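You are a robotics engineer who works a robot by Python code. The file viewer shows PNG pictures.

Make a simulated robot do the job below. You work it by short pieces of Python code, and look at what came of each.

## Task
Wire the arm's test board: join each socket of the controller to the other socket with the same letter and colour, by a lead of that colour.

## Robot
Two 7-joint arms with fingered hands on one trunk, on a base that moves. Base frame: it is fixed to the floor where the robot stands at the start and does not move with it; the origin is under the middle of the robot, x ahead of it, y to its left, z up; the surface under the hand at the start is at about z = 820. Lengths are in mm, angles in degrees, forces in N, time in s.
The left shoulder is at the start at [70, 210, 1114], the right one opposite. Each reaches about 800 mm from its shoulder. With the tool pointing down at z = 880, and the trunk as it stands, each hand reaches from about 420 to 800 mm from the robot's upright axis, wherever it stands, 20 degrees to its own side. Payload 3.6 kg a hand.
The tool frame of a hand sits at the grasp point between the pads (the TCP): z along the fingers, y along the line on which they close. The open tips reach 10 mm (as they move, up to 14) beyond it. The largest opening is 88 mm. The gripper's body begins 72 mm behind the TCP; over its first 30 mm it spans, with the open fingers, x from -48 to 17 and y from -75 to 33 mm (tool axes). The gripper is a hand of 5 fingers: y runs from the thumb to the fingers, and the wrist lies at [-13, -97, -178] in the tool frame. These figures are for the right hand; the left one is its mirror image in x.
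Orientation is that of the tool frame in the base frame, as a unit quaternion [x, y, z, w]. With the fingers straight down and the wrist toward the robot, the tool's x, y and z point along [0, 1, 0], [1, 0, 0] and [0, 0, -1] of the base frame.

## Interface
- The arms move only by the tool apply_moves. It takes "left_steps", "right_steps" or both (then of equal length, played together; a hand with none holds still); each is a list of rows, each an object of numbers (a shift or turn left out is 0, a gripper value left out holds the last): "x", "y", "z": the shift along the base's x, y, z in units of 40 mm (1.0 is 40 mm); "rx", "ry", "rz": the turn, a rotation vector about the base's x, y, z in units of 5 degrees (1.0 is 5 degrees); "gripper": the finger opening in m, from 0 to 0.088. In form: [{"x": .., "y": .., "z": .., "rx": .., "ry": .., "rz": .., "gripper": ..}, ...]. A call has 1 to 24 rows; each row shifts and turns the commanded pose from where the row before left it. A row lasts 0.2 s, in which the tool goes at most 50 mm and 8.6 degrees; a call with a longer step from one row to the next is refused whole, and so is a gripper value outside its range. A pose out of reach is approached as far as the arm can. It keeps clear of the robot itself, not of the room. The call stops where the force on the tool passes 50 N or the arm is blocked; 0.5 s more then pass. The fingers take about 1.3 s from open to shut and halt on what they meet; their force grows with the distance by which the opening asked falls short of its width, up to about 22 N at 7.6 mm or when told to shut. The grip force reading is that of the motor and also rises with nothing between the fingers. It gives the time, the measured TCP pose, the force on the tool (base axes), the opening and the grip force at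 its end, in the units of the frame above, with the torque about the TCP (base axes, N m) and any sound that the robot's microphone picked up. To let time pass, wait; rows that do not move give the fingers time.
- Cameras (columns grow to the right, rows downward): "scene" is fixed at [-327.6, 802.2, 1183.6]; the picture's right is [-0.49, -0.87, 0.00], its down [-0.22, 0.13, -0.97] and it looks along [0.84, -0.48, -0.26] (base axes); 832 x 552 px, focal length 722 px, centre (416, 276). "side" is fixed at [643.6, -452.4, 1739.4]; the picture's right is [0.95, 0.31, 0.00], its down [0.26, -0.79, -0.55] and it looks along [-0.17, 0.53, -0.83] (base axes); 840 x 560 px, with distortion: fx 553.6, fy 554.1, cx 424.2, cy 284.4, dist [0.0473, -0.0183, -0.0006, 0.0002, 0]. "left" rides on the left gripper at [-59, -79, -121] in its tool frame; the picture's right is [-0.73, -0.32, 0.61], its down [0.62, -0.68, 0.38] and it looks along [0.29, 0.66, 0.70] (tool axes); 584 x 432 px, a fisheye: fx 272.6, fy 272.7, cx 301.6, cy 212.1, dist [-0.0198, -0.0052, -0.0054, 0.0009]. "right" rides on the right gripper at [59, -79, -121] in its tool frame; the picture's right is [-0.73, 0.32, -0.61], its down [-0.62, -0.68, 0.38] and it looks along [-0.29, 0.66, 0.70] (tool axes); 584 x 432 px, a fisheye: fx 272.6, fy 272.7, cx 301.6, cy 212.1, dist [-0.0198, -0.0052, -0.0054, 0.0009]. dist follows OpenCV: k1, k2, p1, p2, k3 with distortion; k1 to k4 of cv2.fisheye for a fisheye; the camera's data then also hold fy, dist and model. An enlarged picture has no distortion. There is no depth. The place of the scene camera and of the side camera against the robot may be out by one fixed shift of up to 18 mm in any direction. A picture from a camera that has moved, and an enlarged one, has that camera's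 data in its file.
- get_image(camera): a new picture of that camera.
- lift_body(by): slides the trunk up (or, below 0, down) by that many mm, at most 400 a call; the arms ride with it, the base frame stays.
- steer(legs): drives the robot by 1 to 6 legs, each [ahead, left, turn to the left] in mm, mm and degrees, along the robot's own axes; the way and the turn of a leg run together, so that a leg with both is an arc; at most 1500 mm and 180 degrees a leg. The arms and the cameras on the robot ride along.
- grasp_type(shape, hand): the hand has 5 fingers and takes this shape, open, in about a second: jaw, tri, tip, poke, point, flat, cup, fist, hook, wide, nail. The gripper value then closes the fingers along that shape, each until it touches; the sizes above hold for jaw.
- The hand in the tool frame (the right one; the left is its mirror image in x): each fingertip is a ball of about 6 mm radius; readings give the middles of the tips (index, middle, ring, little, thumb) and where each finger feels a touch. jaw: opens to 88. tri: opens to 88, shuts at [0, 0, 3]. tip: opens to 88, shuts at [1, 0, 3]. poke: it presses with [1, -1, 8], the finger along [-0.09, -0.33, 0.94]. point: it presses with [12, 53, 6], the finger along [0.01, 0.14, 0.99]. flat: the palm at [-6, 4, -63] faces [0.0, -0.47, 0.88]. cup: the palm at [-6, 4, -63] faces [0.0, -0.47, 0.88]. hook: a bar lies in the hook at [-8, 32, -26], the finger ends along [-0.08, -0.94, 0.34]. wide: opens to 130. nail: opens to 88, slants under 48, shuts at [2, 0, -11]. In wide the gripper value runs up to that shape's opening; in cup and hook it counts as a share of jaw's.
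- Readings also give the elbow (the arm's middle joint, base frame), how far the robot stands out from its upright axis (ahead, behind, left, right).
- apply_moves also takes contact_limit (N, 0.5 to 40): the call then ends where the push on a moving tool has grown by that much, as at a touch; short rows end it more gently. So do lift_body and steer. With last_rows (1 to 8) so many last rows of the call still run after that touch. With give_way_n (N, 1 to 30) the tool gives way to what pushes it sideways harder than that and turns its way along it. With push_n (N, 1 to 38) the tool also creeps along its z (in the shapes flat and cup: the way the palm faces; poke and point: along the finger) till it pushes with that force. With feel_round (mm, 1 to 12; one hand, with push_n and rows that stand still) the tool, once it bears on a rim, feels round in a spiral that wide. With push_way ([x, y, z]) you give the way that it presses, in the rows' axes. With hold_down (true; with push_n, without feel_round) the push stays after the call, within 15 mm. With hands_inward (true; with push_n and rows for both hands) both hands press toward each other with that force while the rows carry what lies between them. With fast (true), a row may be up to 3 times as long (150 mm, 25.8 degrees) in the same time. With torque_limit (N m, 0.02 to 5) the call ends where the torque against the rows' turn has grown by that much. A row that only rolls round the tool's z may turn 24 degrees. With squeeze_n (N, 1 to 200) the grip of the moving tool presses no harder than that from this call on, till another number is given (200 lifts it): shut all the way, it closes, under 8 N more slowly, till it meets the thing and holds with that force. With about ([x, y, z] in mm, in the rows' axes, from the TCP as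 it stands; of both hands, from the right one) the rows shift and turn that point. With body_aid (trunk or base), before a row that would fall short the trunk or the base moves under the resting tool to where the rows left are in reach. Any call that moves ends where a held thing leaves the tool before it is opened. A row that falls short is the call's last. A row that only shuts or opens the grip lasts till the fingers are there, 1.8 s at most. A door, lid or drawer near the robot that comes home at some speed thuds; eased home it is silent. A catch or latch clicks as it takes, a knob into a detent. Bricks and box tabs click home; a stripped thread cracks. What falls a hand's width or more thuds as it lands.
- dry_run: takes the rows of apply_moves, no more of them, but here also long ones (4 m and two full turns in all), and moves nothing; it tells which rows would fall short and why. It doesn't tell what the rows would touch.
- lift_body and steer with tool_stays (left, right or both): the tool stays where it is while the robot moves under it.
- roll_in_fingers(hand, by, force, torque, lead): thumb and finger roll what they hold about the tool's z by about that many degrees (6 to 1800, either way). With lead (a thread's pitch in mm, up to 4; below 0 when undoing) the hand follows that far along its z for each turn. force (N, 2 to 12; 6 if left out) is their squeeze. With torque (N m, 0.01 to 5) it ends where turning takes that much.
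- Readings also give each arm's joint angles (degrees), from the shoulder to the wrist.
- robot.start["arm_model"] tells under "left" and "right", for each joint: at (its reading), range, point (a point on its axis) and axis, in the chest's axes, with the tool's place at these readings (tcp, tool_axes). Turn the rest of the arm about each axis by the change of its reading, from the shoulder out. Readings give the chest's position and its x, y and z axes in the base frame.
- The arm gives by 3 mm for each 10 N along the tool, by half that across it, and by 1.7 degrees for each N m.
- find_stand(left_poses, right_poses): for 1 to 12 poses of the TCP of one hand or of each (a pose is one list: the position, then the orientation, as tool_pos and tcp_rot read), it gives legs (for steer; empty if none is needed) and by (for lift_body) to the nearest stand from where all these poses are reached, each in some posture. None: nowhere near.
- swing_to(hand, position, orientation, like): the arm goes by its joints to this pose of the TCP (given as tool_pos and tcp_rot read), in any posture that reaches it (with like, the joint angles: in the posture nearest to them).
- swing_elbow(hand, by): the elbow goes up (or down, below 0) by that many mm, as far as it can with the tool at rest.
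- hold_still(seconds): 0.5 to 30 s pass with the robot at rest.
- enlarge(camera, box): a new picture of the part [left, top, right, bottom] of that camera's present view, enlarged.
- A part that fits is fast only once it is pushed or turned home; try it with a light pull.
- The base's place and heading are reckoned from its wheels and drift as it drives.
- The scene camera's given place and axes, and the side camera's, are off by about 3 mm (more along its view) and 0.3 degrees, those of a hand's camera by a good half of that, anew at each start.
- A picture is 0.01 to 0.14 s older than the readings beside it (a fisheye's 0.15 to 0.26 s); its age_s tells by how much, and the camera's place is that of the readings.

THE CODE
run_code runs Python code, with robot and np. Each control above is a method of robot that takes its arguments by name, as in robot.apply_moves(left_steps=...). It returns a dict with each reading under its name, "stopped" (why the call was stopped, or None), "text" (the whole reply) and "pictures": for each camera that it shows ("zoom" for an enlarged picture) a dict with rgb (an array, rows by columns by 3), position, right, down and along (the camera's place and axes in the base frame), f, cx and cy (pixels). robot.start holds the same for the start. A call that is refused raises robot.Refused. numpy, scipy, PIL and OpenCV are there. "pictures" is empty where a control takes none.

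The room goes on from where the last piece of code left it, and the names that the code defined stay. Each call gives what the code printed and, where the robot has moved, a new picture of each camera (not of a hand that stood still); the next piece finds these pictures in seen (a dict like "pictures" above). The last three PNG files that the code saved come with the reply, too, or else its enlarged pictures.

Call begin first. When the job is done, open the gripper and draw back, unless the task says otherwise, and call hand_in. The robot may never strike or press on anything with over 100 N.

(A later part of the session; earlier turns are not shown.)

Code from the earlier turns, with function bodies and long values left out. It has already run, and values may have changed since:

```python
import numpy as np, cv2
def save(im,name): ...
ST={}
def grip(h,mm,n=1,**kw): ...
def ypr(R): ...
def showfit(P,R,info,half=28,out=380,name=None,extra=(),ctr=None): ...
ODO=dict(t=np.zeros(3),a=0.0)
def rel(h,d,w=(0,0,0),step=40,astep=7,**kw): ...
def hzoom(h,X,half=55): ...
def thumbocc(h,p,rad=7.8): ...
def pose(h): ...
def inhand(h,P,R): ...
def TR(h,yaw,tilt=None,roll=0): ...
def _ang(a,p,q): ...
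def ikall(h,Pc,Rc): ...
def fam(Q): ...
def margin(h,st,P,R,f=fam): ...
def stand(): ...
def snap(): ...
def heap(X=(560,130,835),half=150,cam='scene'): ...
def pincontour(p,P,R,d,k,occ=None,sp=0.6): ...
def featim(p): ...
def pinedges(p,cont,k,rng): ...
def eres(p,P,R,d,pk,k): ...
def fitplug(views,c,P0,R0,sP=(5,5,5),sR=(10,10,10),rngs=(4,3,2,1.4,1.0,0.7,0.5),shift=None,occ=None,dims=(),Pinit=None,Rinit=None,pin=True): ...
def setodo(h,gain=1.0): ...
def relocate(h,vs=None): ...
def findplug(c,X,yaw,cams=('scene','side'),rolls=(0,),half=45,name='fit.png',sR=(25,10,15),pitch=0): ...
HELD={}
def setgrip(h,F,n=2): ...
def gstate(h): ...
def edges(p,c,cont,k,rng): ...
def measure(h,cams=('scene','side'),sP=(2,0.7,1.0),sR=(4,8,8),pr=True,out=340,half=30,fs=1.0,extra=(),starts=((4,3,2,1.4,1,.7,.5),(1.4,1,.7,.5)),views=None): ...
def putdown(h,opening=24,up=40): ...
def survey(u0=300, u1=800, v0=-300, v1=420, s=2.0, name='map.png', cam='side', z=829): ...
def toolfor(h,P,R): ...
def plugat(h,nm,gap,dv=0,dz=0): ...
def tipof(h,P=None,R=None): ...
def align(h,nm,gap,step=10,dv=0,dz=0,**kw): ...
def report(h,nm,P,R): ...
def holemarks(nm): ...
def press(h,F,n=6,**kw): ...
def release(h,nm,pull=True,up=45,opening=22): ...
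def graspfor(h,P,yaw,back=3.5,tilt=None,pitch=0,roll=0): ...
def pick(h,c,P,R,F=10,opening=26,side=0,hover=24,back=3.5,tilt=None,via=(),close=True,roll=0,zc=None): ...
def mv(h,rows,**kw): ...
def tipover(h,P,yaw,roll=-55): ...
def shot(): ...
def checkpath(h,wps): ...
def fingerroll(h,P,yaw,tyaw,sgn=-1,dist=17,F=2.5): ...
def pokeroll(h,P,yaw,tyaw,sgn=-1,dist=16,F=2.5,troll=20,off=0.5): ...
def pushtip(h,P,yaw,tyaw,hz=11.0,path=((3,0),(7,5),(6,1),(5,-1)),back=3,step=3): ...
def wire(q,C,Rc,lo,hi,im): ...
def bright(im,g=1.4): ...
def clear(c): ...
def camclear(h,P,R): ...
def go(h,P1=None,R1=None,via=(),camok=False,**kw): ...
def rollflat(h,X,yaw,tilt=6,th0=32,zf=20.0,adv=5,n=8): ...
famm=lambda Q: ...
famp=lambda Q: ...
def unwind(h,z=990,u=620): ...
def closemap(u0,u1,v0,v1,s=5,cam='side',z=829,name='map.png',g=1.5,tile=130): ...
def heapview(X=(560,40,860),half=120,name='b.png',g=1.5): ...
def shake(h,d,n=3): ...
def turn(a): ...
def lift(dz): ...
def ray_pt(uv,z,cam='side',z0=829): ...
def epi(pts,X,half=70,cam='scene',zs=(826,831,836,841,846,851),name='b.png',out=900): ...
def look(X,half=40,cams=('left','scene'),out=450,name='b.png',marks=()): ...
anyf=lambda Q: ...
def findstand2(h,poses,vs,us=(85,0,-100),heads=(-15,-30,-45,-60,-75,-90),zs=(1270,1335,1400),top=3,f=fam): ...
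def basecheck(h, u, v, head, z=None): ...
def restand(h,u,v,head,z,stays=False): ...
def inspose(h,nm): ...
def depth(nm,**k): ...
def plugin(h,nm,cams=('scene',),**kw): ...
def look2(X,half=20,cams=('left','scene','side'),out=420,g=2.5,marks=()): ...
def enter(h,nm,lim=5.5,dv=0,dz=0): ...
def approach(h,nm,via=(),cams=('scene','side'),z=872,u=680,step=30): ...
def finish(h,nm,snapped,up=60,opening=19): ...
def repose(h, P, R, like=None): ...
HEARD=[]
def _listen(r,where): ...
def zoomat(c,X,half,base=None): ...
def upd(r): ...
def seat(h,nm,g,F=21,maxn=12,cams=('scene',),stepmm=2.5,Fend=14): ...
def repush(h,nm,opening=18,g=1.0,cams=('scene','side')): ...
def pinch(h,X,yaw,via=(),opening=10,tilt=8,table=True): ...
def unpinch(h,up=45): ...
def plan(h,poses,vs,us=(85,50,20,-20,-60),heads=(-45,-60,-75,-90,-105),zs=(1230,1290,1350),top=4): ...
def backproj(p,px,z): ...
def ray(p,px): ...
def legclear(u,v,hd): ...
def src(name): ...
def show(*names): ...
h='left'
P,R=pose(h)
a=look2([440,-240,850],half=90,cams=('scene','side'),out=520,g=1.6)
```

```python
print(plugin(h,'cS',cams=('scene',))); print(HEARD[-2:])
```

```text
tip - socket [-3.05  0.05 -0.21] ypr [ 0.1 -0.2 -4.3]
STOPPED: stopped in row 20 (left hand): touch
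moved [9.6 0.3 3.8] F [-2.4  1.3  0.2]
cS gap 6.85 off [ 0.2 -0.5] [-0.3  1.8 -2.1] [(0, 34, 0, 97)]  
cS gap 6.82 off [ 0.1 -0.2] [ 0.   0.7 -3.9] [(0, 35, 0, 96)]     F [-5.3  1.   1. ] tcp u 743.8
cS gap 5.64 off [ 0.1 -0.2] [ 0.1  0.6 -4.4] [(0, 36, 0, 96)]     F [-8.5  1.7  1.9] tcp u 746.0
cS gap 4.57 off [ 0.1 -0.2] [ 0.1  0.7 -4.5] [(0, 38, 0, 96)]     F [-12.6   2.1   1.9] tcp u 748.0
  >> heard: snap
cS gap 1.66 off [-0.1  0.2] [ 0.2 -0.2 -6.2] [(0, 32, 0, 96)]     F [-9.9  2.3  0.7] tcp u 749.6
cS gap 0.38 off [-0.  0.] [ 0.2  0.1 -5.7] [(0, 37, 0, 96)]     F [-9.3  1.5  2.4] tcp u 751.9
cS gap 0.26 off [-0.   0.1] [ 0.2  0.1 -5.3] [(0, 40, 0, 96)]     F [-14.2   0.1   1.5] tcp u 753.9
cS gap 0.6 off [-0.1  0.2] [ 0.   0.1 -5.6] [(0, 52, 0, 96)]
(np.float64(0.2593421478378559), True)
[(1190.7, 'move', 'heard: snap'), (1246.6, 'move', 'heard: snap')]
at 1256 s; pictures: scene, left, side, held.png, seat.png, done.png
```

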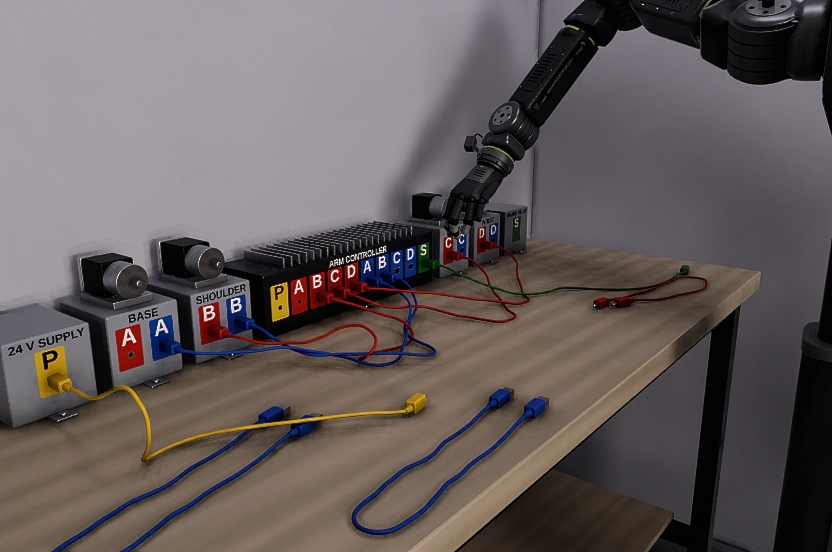

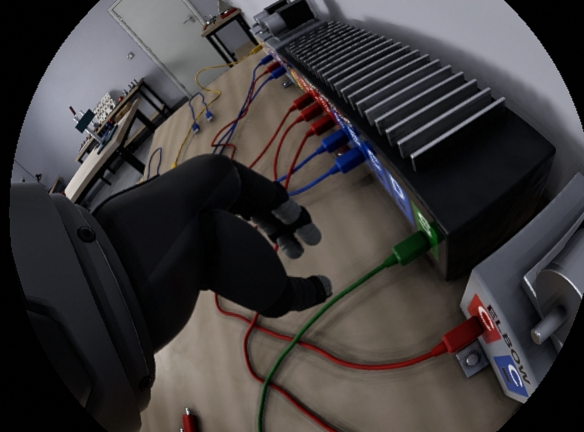

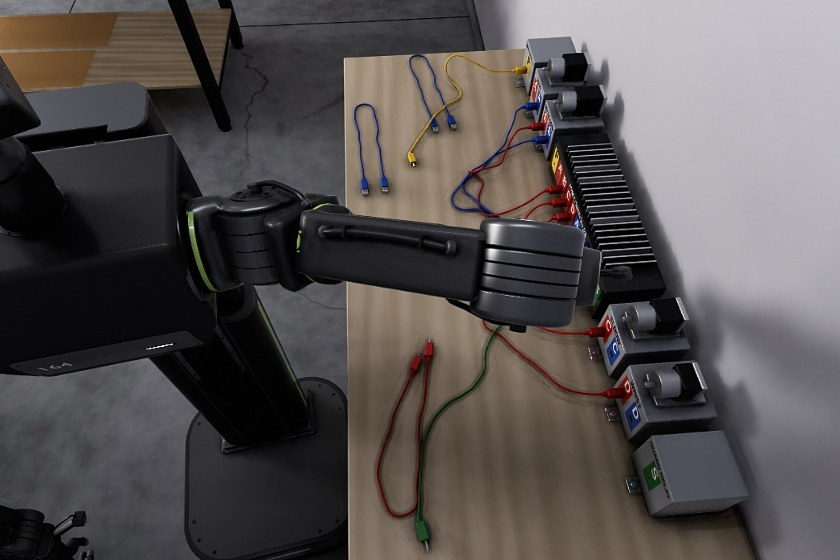

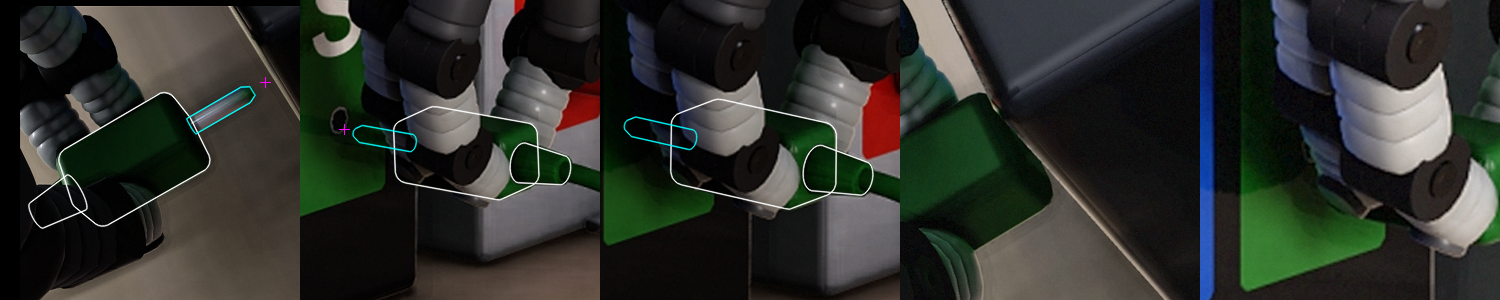

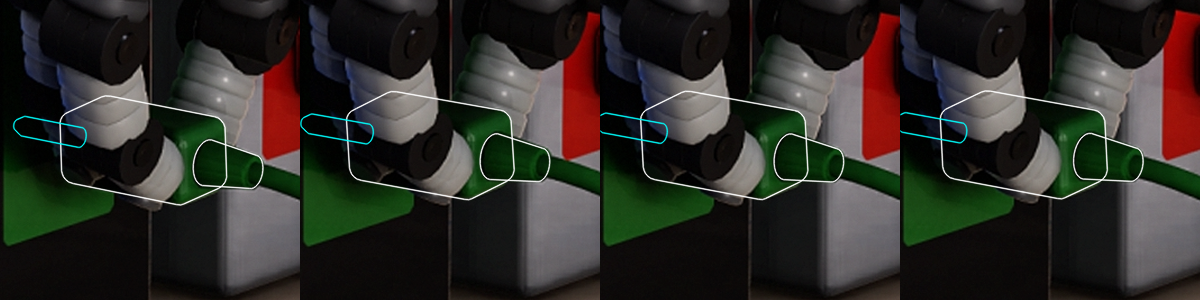

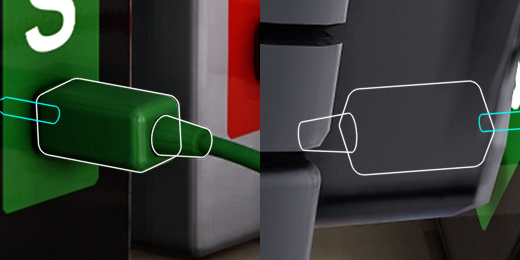

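```python
Pq,Rq,inf=findplug('g',[419.5,-520],-79,rolls=(0,90),cams=('scene','side'))
Gq,RGq=graspfor(h,Pq,ypr(Rq)[0],back=4.5)
go(h,[650,-180,1020],TR(h,-10),via=[([670,-155,960],TR(h,0))],q=True)
restand(h,-150,-260,-112,1232)
print(np.round(ST['left_joint angles']), margin(h,stand(),Gq,RGq))
```

```text
plug [ 419.4 -521.4  829.2] [-77.9   0.6  -0.8] [(0, 82, 0, 100), (1, 141, 53, 164)] [-0.  -0.1  0.   0. ]
drive None [-149.1 -256.7 -113.1]
stand [-149. -257. -113. 1239.] hand [ 395. -539. 1020.]
[135.  30. 105. 125. -10.   3. -75.] (np.float64(31.040608713931732), array([ 136.22,   71.67,  115.96,  110.87,    2.58,  -40.38, -129.2 ]))
at 1261 s; pictures: scene, right, left, side, fit.png
```

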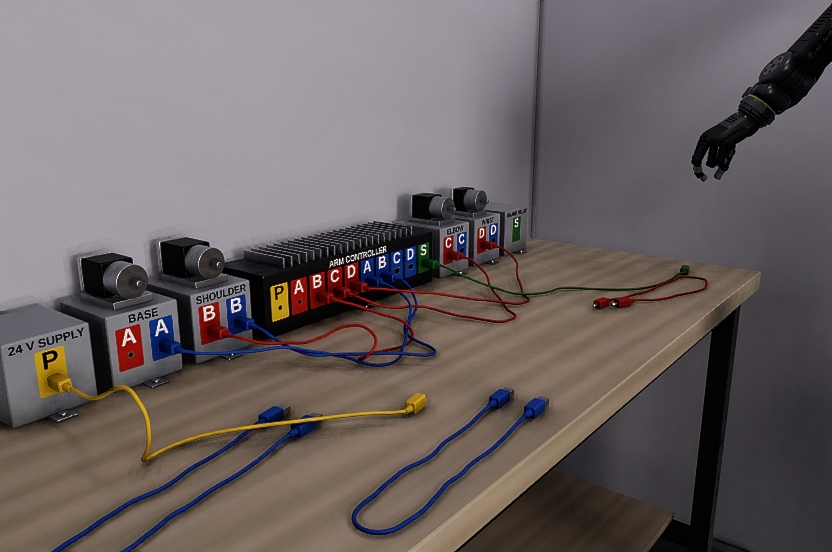

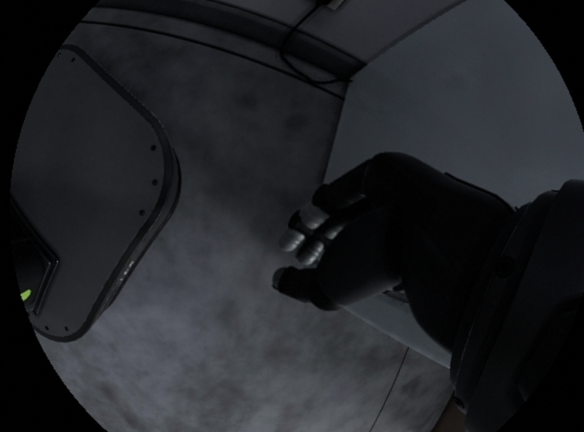

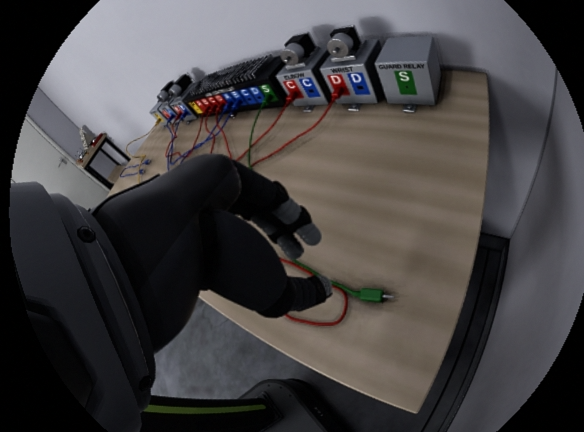

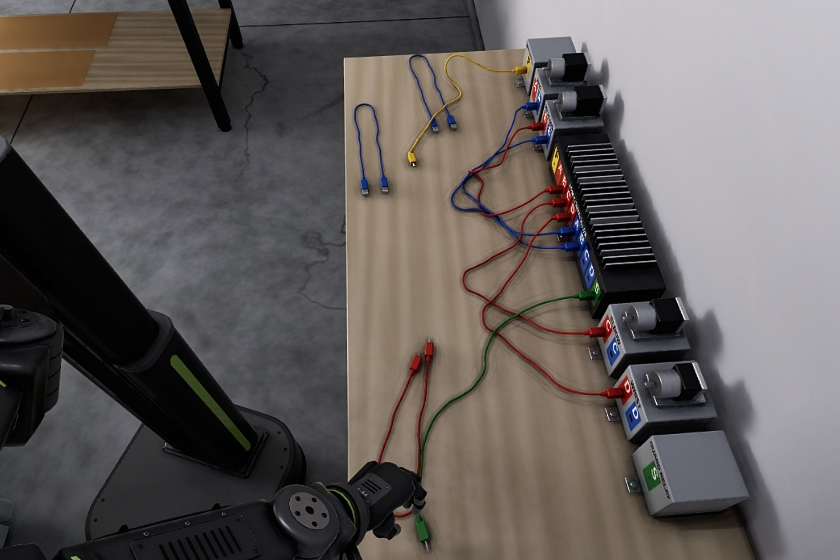

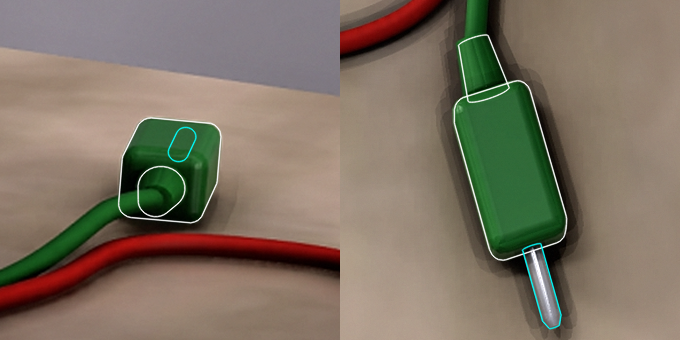

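```python
grip(h,26)
go(h,Gq+[0,0,45],RGq,via=[([415,-525,930],TR(h,-65))],q=True)
p=hzoom(h,Pq,60)
P2,R2,inf=fitplug([p],'g',Pq,Rq,sP=(12,12,0.3),sR=(2,2,4),shift=[0.01],occ=[thumbocc(h,p)],rngs=(12,8,6,4,3,2,1.2,.7))
print((P2-Pq).round(1),ypr(R2).round(1),inf['n']); save(showfit(P2,R2,inf,half=40,out=400),'b.png')
print(np.round(ST['left_joint angles']))
```

```text
[ 0.9 -4.   0.2] [-77.8   0.6  -2.8] [(0, 73, 31, 125)]
[109.  56. 123. 118. -15. -42. -94.]
at 1263 s; pictures: scene, left, side, b.png
```

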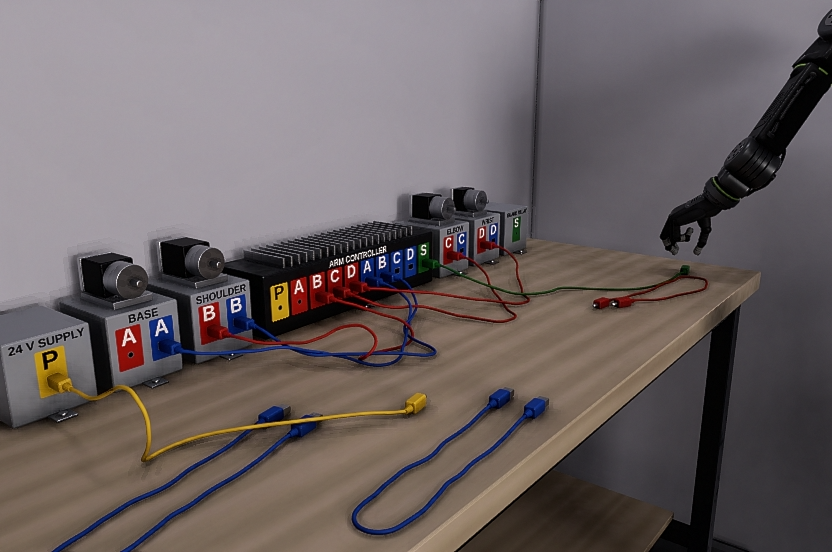

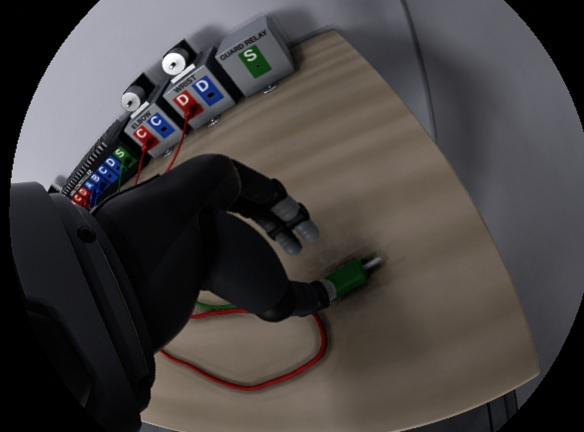

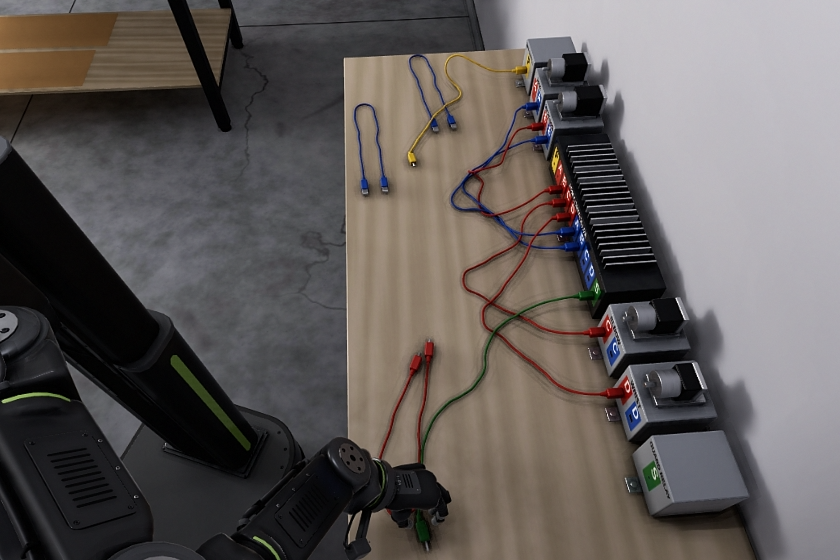

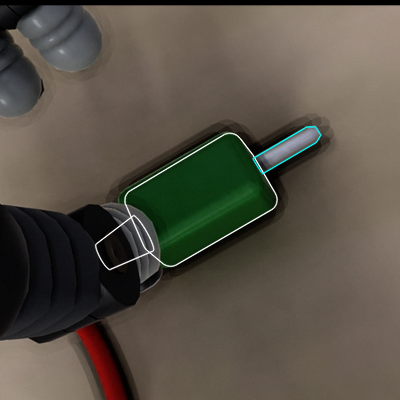

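```python
ims=pick(h,'g',P2,R2,F=10,opening=26,back=4.5)
rel(h,[0,0,25],step=8)
P,R=pose(h)
go(h,[490,-490,910],TR(h,-45),via=[([440,-510,900],TR(h,-70))],step=15,q=True)
gstate(h); print(np.round(ST['left_joint angles']))
print(basecheck(h,55,-345,-95))
```

```text
hover fit [-0.1  0.1  0.1] [-79.1   0.9  -4. ] [(0, 74, 47, 125)]
STOPPED: stopped in row 3 (left hand): touch
touch z 841.3 ['left_touch: [-, [11.0, 17.1, 10.3], -, -, -]']
Traceback (most recent call last):
  File "code205", line 1, in <module>
    ims=pick(h,'g',P2,R2,F=10,opening=26,back=4.5)
Short: touched early
at 1267 s; pictures: scene, left, side, fit.png
```

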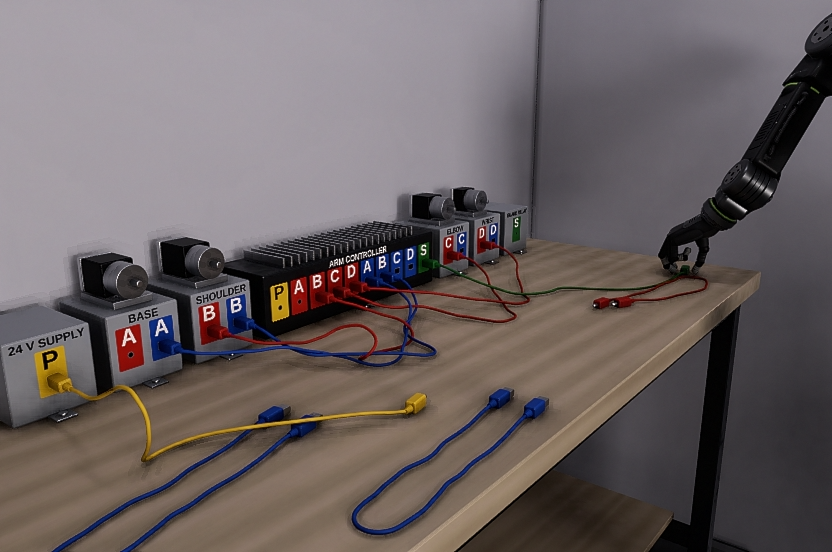

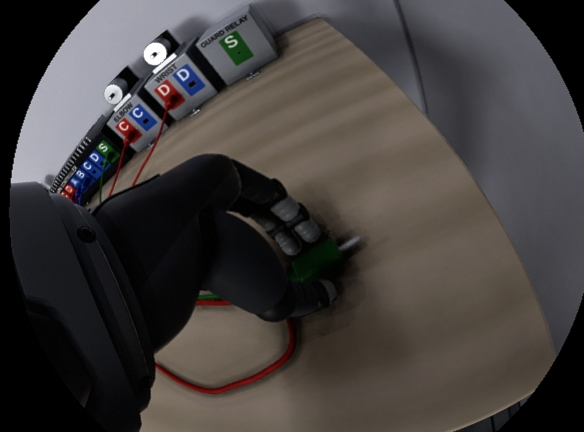

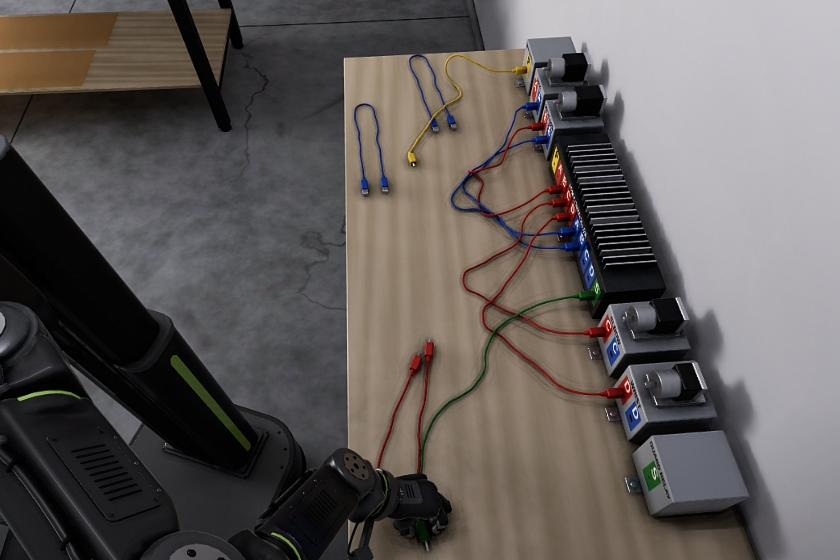

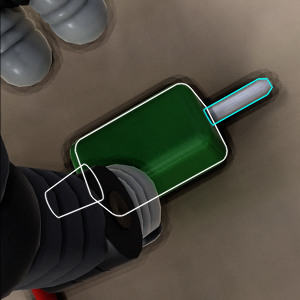

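```python
a=look2(Pq,half=32,cams=('left','scene','side'),out=420,g=1.8); save(a,'b.png')
p=hzoom(h,P2+[0,0,4],50)
P3,R3,inf=fitplug([p],'g',P2+[0,0,4],R2,sP=(6,6,6),sR=(2,2,3),shift=[0.01],occ=[thumbocc(h,p)],rngs=(6,4,3,2,1.2,.7,.5))
print(P3.round(1),ypr(R3).round(1),inf['n'],inf['sd'].round(1),pose(h)[0].round(1),ODO); save(showfit(P3,R3,inf,half=30,out=400),'fit.png')
```

```text
[ 417.3 -525.8  837.3] [-79.3   0.7  -2.7] [(0, 113, 47, 141)] [0.1 0.5 0.7 1.8 1.6 1.1] [ 418.2 -521.2  841.3] {'t': array([-3.5 ,  1.11,  8.42]), 'a': np.float64(0.5998695550925481)}
at 1267 s; pictures: b.png, fit.png
```

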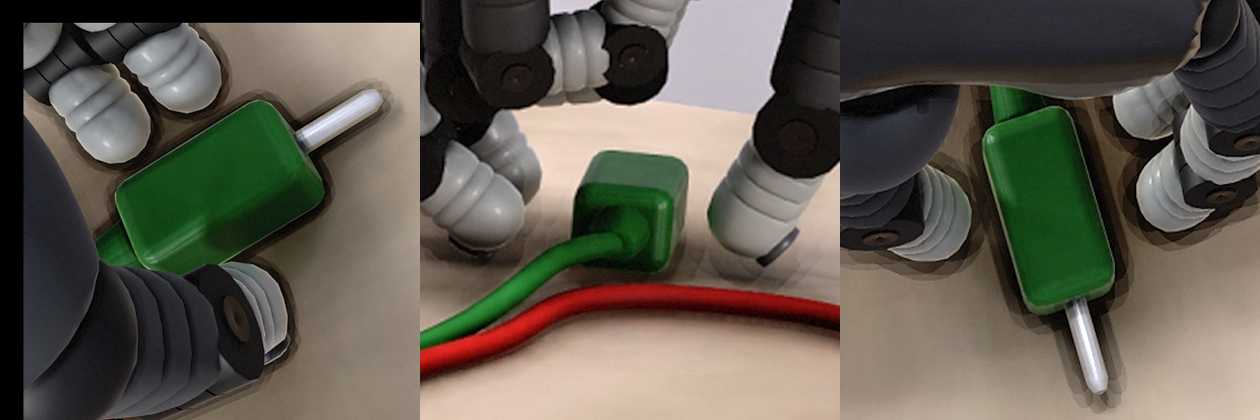

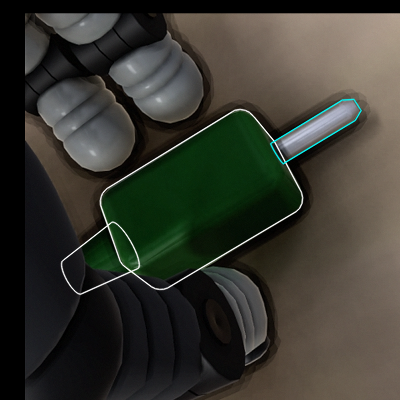

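```python
def closeon(h,c,P3,R3,F=10,back=4.5):
    G2,RG=graspfor(h,P3,ypr(R3)[0],back=back); G2[2]=pose(h)[0][2]+0.6
    print('shift',(G2-pose(h)[0]).round(1)); assert np.linalg.norm(G2-pose(h)[0])<6
    go(h,G2,RG,q=True,check=False)
    p,r_=inhand(h,P3,R3); p[1]=-0.5
    HELD[h]=dict(c=c,ih=(p,r_)); setgrip(h,F); gstate(h)
closeon(h,'g',P3,R3)
rel(h,[0,0,25],step=8)
go(h,[490,-490,915],TR(h,-45),via=[([440,-510,905],TR(h,-70))],step=15,q=True)
gstate(h); print(np.round(ST['left_joint angles']))
print(basecheck(h,55,-345,-95))
```

```text
shift [-1.7 -0.2  0.6]
t 1269.0 w 9.8 F 10.2 [[-7.6, 8.4, 4.3], [8.0, 11.5, 2.9], [1.3, -12.5, 2.3]] ['[[-8.5, 4.2, 3.9], [8.0, 5.9, 2.9], -, -, [0.2, -8.7, 2.1]]']
t 1272.3 w 8.0 F 9.5 [[-9.2, 8.1, 3.2], [8.1, 10.1, 2.6], [0.3, -13.7, 1.3]] ['[[-7.9, 4.1, 4.0], [7.8, 6.1, 2.6], -, -, [-1.4, -9.9, 3.3]]']
[124.  59. 110. 103. -17.  -7. -72.]
(np.float64(7.791257160800001), array([ 735.71, -368.42,  915.35]))
at 1272 s; pictures: scene, left, side
```

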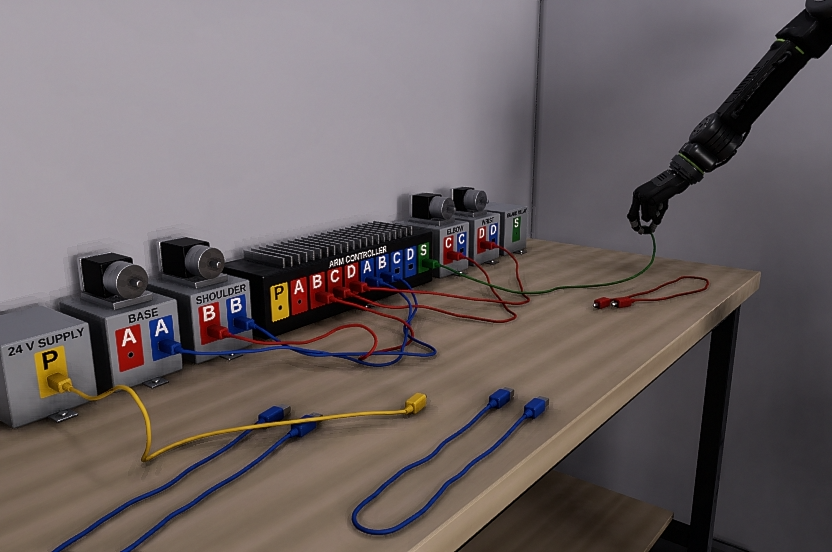

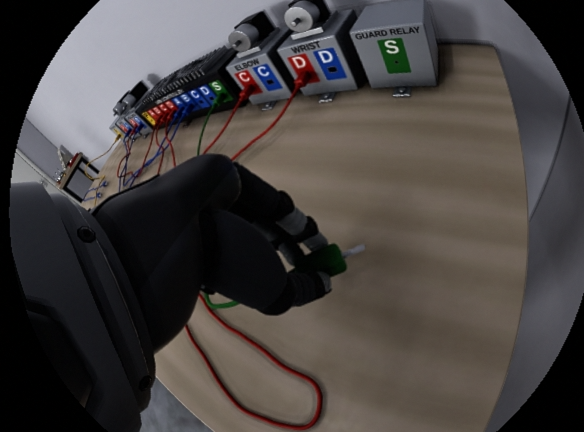

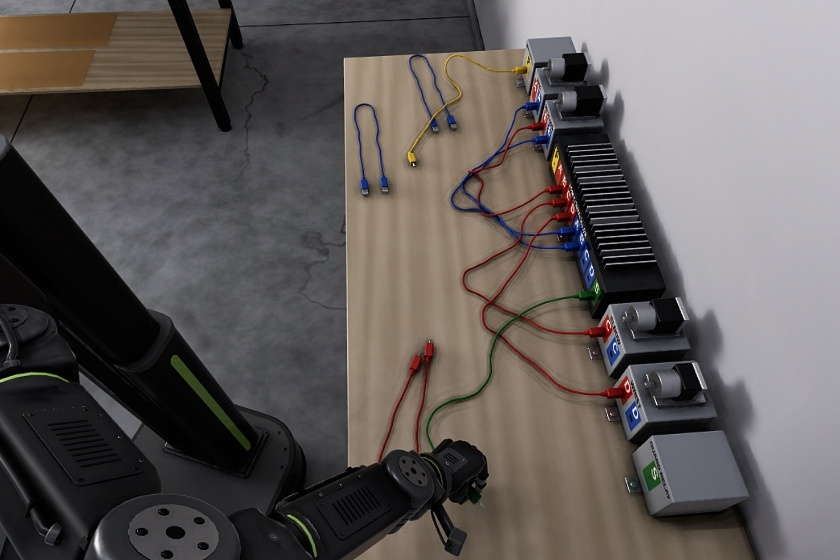

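```python
restand(h,-40,-257,-113,1238)
go(h,[600,-480,915],TR(h,-25),q=True)
restand(h,50,-335,-95,1236,stays=True)
gstate(h); print(np.round(ST['left_joint angles']))
go(h,[660,-470,905],TR(h,-8),step=15,q=True)
relocate(h); print(np.round(ST['left_joint angles']),np.round(stand()))
```

```text
drive None [ -43.7 -257.  -113.3]
stand [ -44. -257. -113. 1244.] hand [ 600. -490.  914.]
drive None [  50.3 -333.9  -94.4]
stand [  50. -334.  -94. 1245.] hand [ 599. -478.  916.]
t 1280.9 w 8.8 F 9.7 [[-7.9, 7.4, 4.3], [6.3, 10.0, 3.8], [0.3, -13.7, 1.3]] ['[[-6.5, 4.2, 4.4], [8.5, 5.2, 3.2], -, -, [-0.4, -9.4, 2.9]]']
[110.  27. 130. 126.  -3.  -6. -58.]
locate [-1.48  0.48 -4.59 -0.13  0.15 -0.06] {'n': 134, 'tot': 179, 'med': 0.023, 'labs': ['dDb', 'dDr', 'dS'], 'sd': array([0.22, 0.12, 0.32, 0.12, 0.09, 0.08])}
[111.  38. 128. 107.  -1.  15. -55.] [  49. -335.  -94. 1239.]
at 1282 s; pictures: scene, right, left, side, 2179_zoom.png, 2180_zoom.png
```

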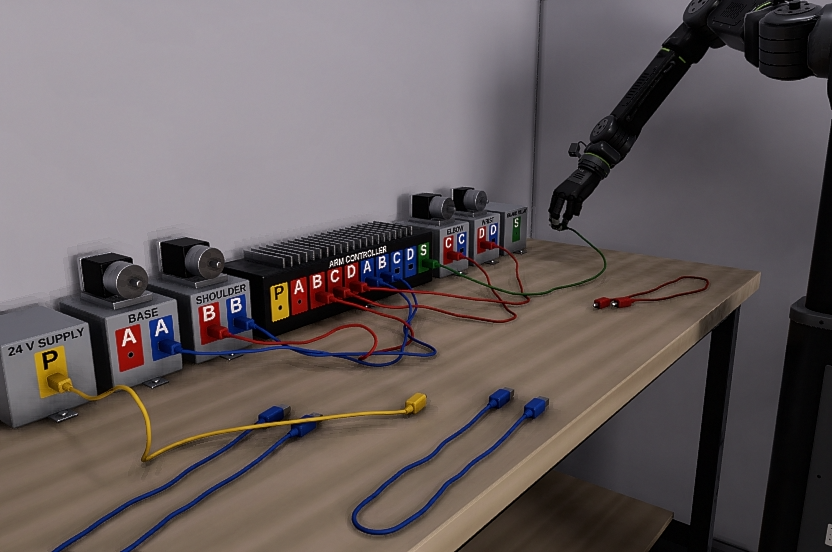

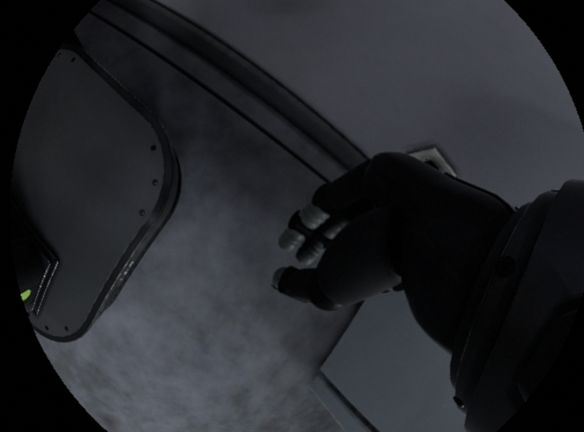

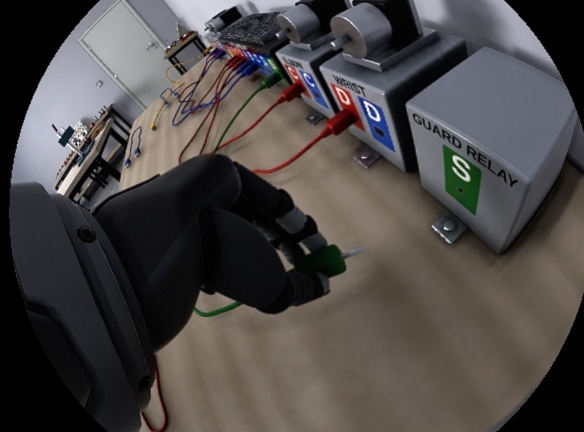

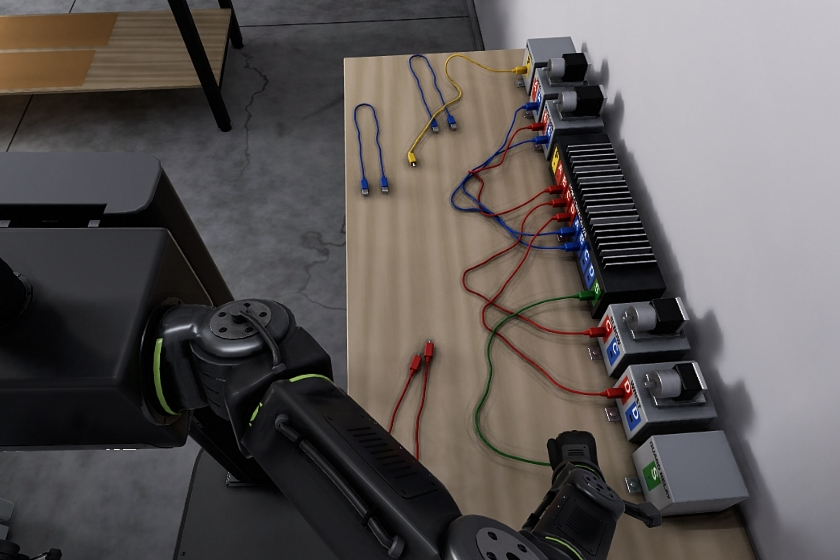

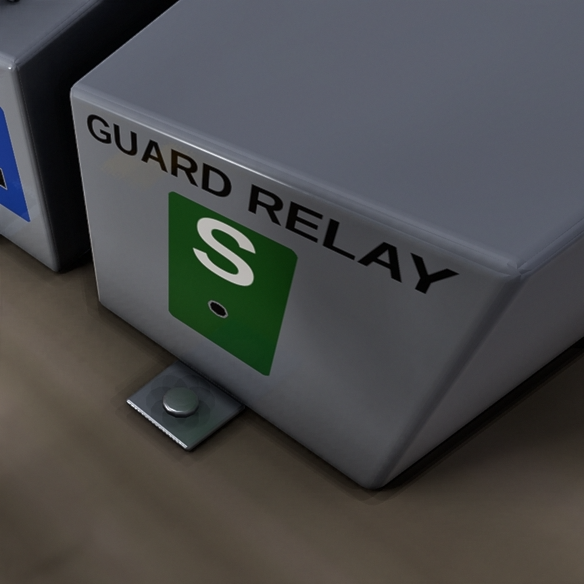

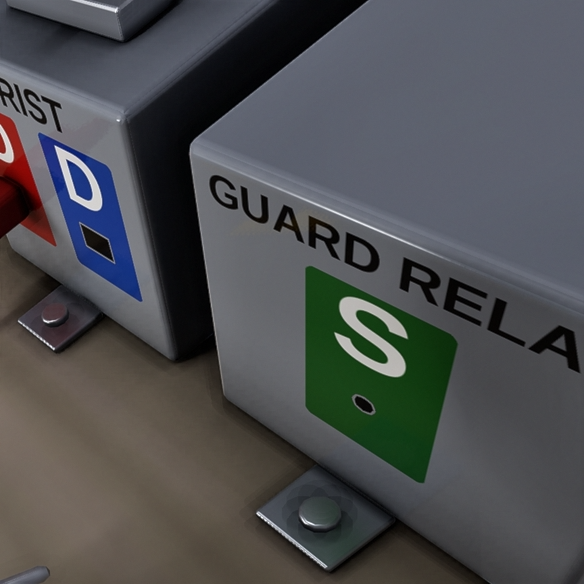

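```python
approach(h,'dS',z=872,step=12,cams=('scene',))
```

```text
locate [ 2.79 -0.31  0.61 -0.16  0.01  0.23] {'n': 130, 'tot': 183, 'med': 0.02, 'labs': ['dDb', 'dDr', 'dS'], 'sd': array([0.22, 0.21, 0.42, 0.15, 0.09, 0.08])}
held [ 686.4 -482.4  866.2] [-7.3 -1.2 -3.1] | in hand [ 3.8 -2.  -6.5] [-7.6 -1.2 -2.9] [(0, 71, 26, 118), (1, 72, 20, 130)] sd [0.1 0.4 0.6 1.2 0.2 0.3] [ 0.4 -0.6]
locate [-0.6   0.19  0.72  0.   -0.05  0.1 ] {'n': 34, 'tot': 97, 'med': 0.021, 'labs': ['dDb', 'dDr'], 'sd': array([0.5 , 2.01, 1.66, 0.25, 0.18, 0.18])}
held [ 708.5 -479.2  864.7] [-0.2 -0.  -1.8] | in hand [ 4.  -1.8 -6.6] [-7.9 -1.2 -1.9] [(0, 75, 26, 120), (1, 78, 23, 141)] sd [0.1 0.3 0.5 1.3 0.2 0.3] [ 1.  -0.6]
   tip - socket [-32.38   0.41   0.68] ypr [-0.2 -0.  -1.8]
q [101  46 134  85   5  35 -47] F [-0.1  0.  -0.3]
at 1285 s; pictures: scene, left, side, appr.png
```

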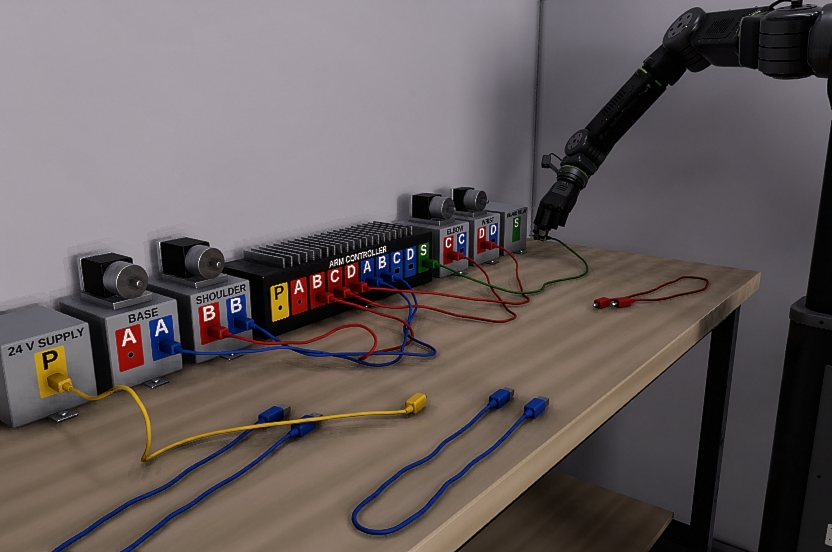

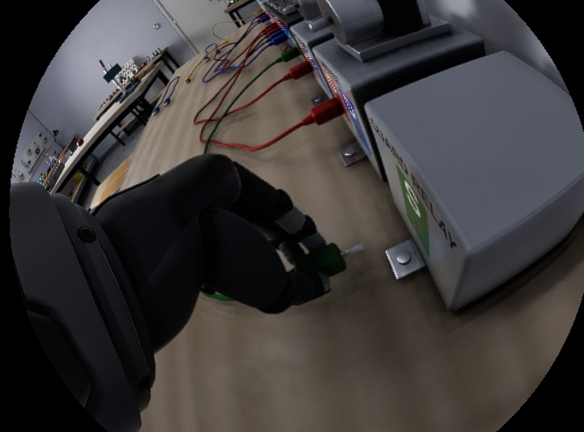

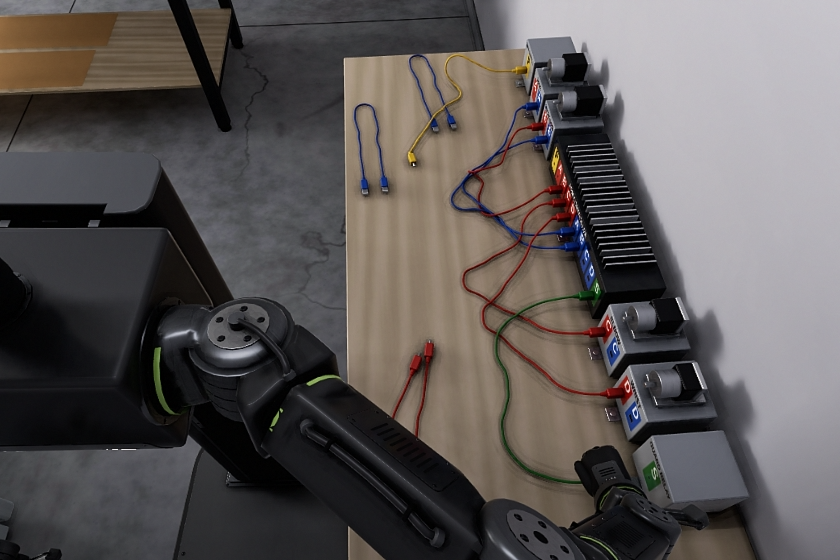

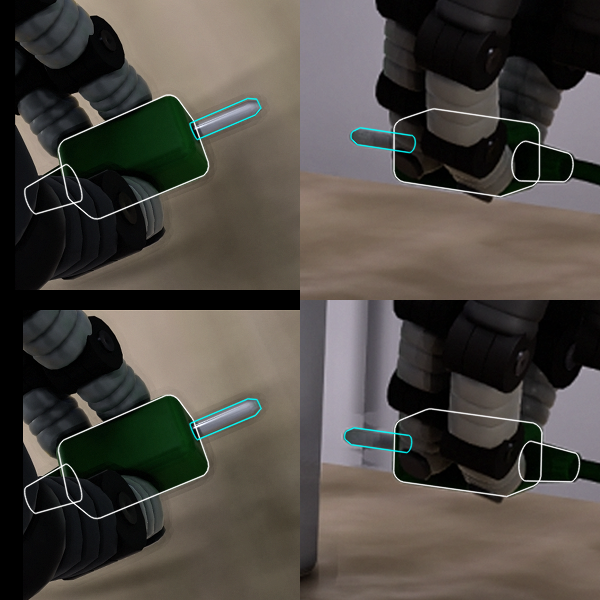

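```python
print(plugin(h,'dS',cams=('scene',))); print(HEARD[-2:])
```

```text
tip - socket [-2.93  0.55 -0.57] ypr [ 0.1 -0.2 -1.3]
   tip - socket [-2.7   0.    0.08] ypr [ 0.1 -0.2 -1.3]
STOPPED: stopped in row 18 (left hand): touch
moved [11.5  1.5  1.6] F [-3.  -0.6  0.3]
dS gap 5.68 off [-0.   0.1] [ 0.2 -0.4 -2.5] [(0, 41, 0, 101)]  
dS gap 6.27 off [-0.1  0.5] [ 0.6 -1.3 -3.9] [(0, 41, 0, 101)]     F [-4.  -1.5  0.9] tcp u 746.9
dS gap 5.86 off [-0.1  0.4] [ 0.6 -1.3 -3.4] [(0, 41, 0, 101)]     F [-8.9 -2.8  1. ] tcp u 748.7
dS gap 4.56 off [-0.1  0.3] [ 0.2 -0.9 -3.3] [(0, 41, 0, 101)]     F [-9.6 -0.1  0.9] tcp u 750.3
dS gap 3.94 off [-0.1  0.3] [ 0.3 -0.9 -3.1] [(0, 39, 0, 101)]     F [-12.1  -1.5   1.1] tcp u 752.4
  >> heard: snap
dS gap 0.86 off [-0.1  0.4] [ 0.5 -1.9 -3.2] [(0, 33, 0, 100)]     F [-9.9 -0.3  0.2] tcp u 753.7
dS gap 0.43 off [-0.1  0.6] [ 0.7 -2.2 -3.9] [(0, 41, 0, 101)]     F [-13.6   0.3  -2. ] tcp u 755.9
dS gap 0.44 off [-0.1  0.5] [ 0.6 -2.  -3.9] [(0, 41, 0, 101)]     F [-16.8  -0.1   0.8] tcp u 756.9
dS gap 0.8 off [-0.  0.] [ 0.   0.3 -4.7] [(0, 65, 0, 100)]
(np.float64(0.4428710864834784), True)
[(1246.6, 'move', 'heard: snap'), (1297.9, 'move', 'heard: snap')]
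at 1307 s; pictures: scene, left, side, held.png, seat.png, done.png
```

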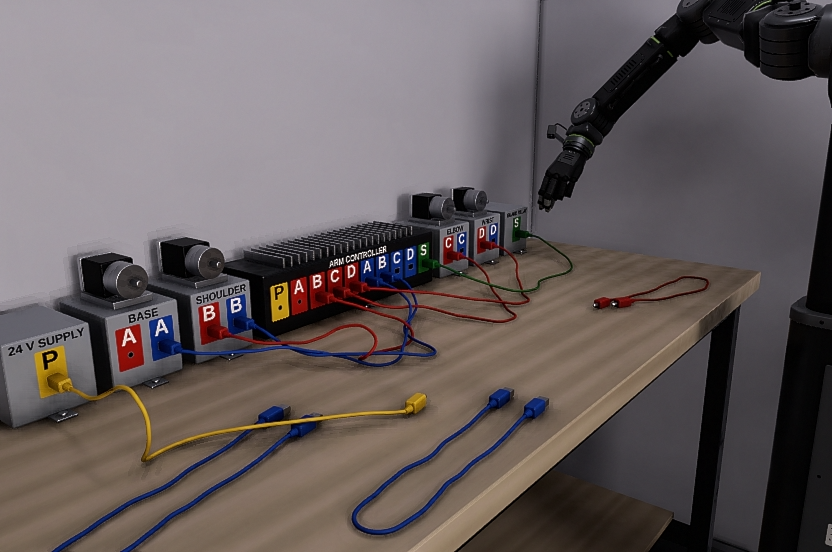

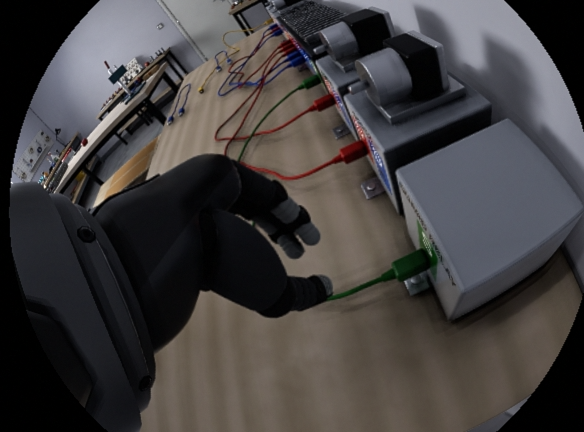

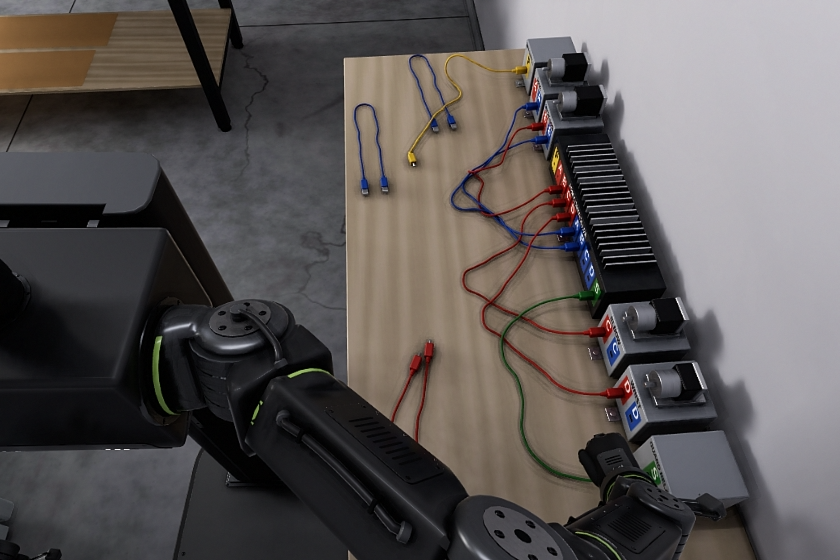

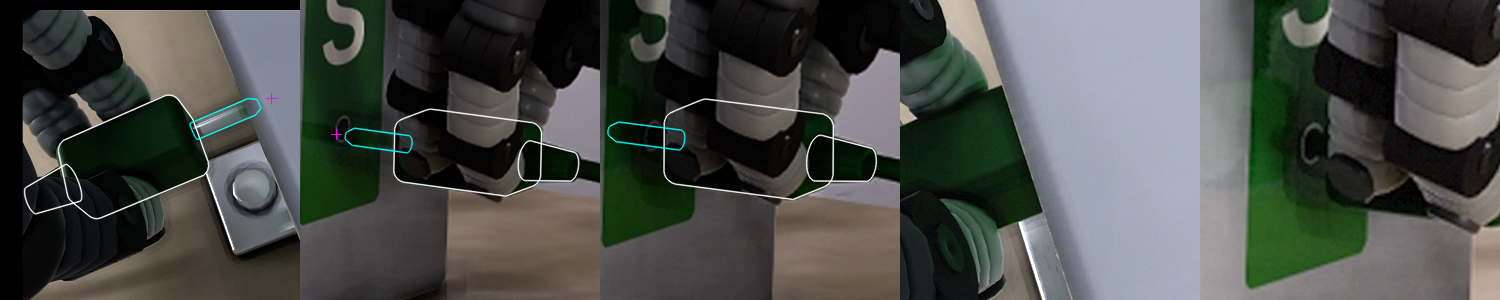

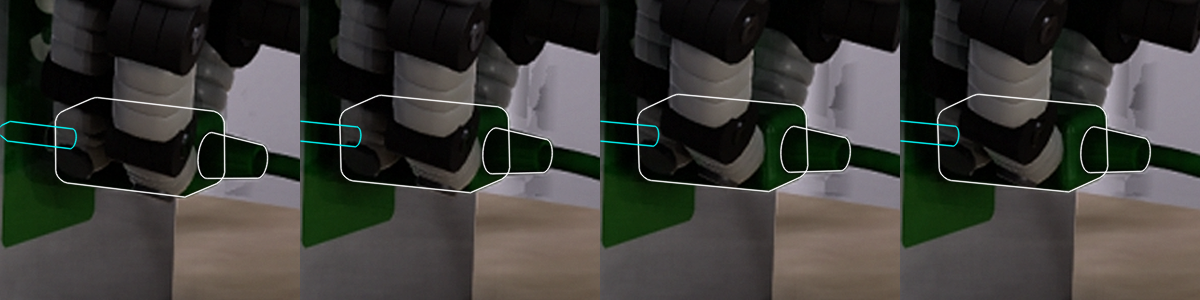

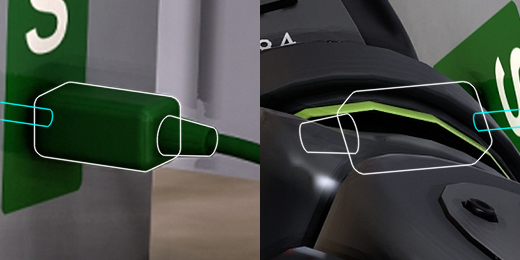

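```python
go(h,[640,-400,1000],TR(h,0),via=[([670,-480,960],TR(h,5))],q=True)
Pb,Rb,inf=findplug('r',[431,-243],67,rolls=(0,90),cams=('scene',))
G,RG=graspfor(h,Pb,ypr(Rb)[0],back=4.5)
print(margin(h,stand(),G,RG))
print(plan(h,[(G,RG),(np.array([440,-260,1000.]),TR(h,45))],vs=(-345,-280,-200,-120),us=(20,-20,-60,-100,-140),heads=(-75,-90,-105),top=6))
for st in [(-100,-345,-90,1290),(-100,-345,-90,1350),(-140,-345,-90,1290),(-100,-280,-105,1350)]:
    print(st,[round(margin(h,st,np.array([440,-280,z]),TR(h,y))[0]) for z,y in [(1100,40),(1200,30),(1250,20),(1250,0)]])
```

```text
plug [ 426.7 -238.8  831.1] [ 62.7  -0.3 -26.1] [(0, 79, 30, 122)] [-0.   0.1]
(np.float64(21.582945517913473), array([132.04,  78.94, 111.01, 122.42,  20.14,   7.62, -42.85]))
[(35.5, -140, -345, -90, 1230), (31.0, -100, -200, -105, 1230), (29.3, -100, -345, -90, 1230), (29.2, -60, -120, -105, 1230), (28.6, -100, -280, -90, 1230), (28.5, -140, -280, -90, 1230)]
(-140, -345, -90, 1230)
(-100, -345, -90, 1290) [26, 23, 23, 15]
(-100, -345, -90, 1350) [27, 21, 18, 11]
(-140, -345, -90, 1290) [35, 31, 31, 23]
(-100, -280, -105, 1350) [33, 27, 24, 16]
at 1309 s; pictures: scene, left, side, fit.png
```

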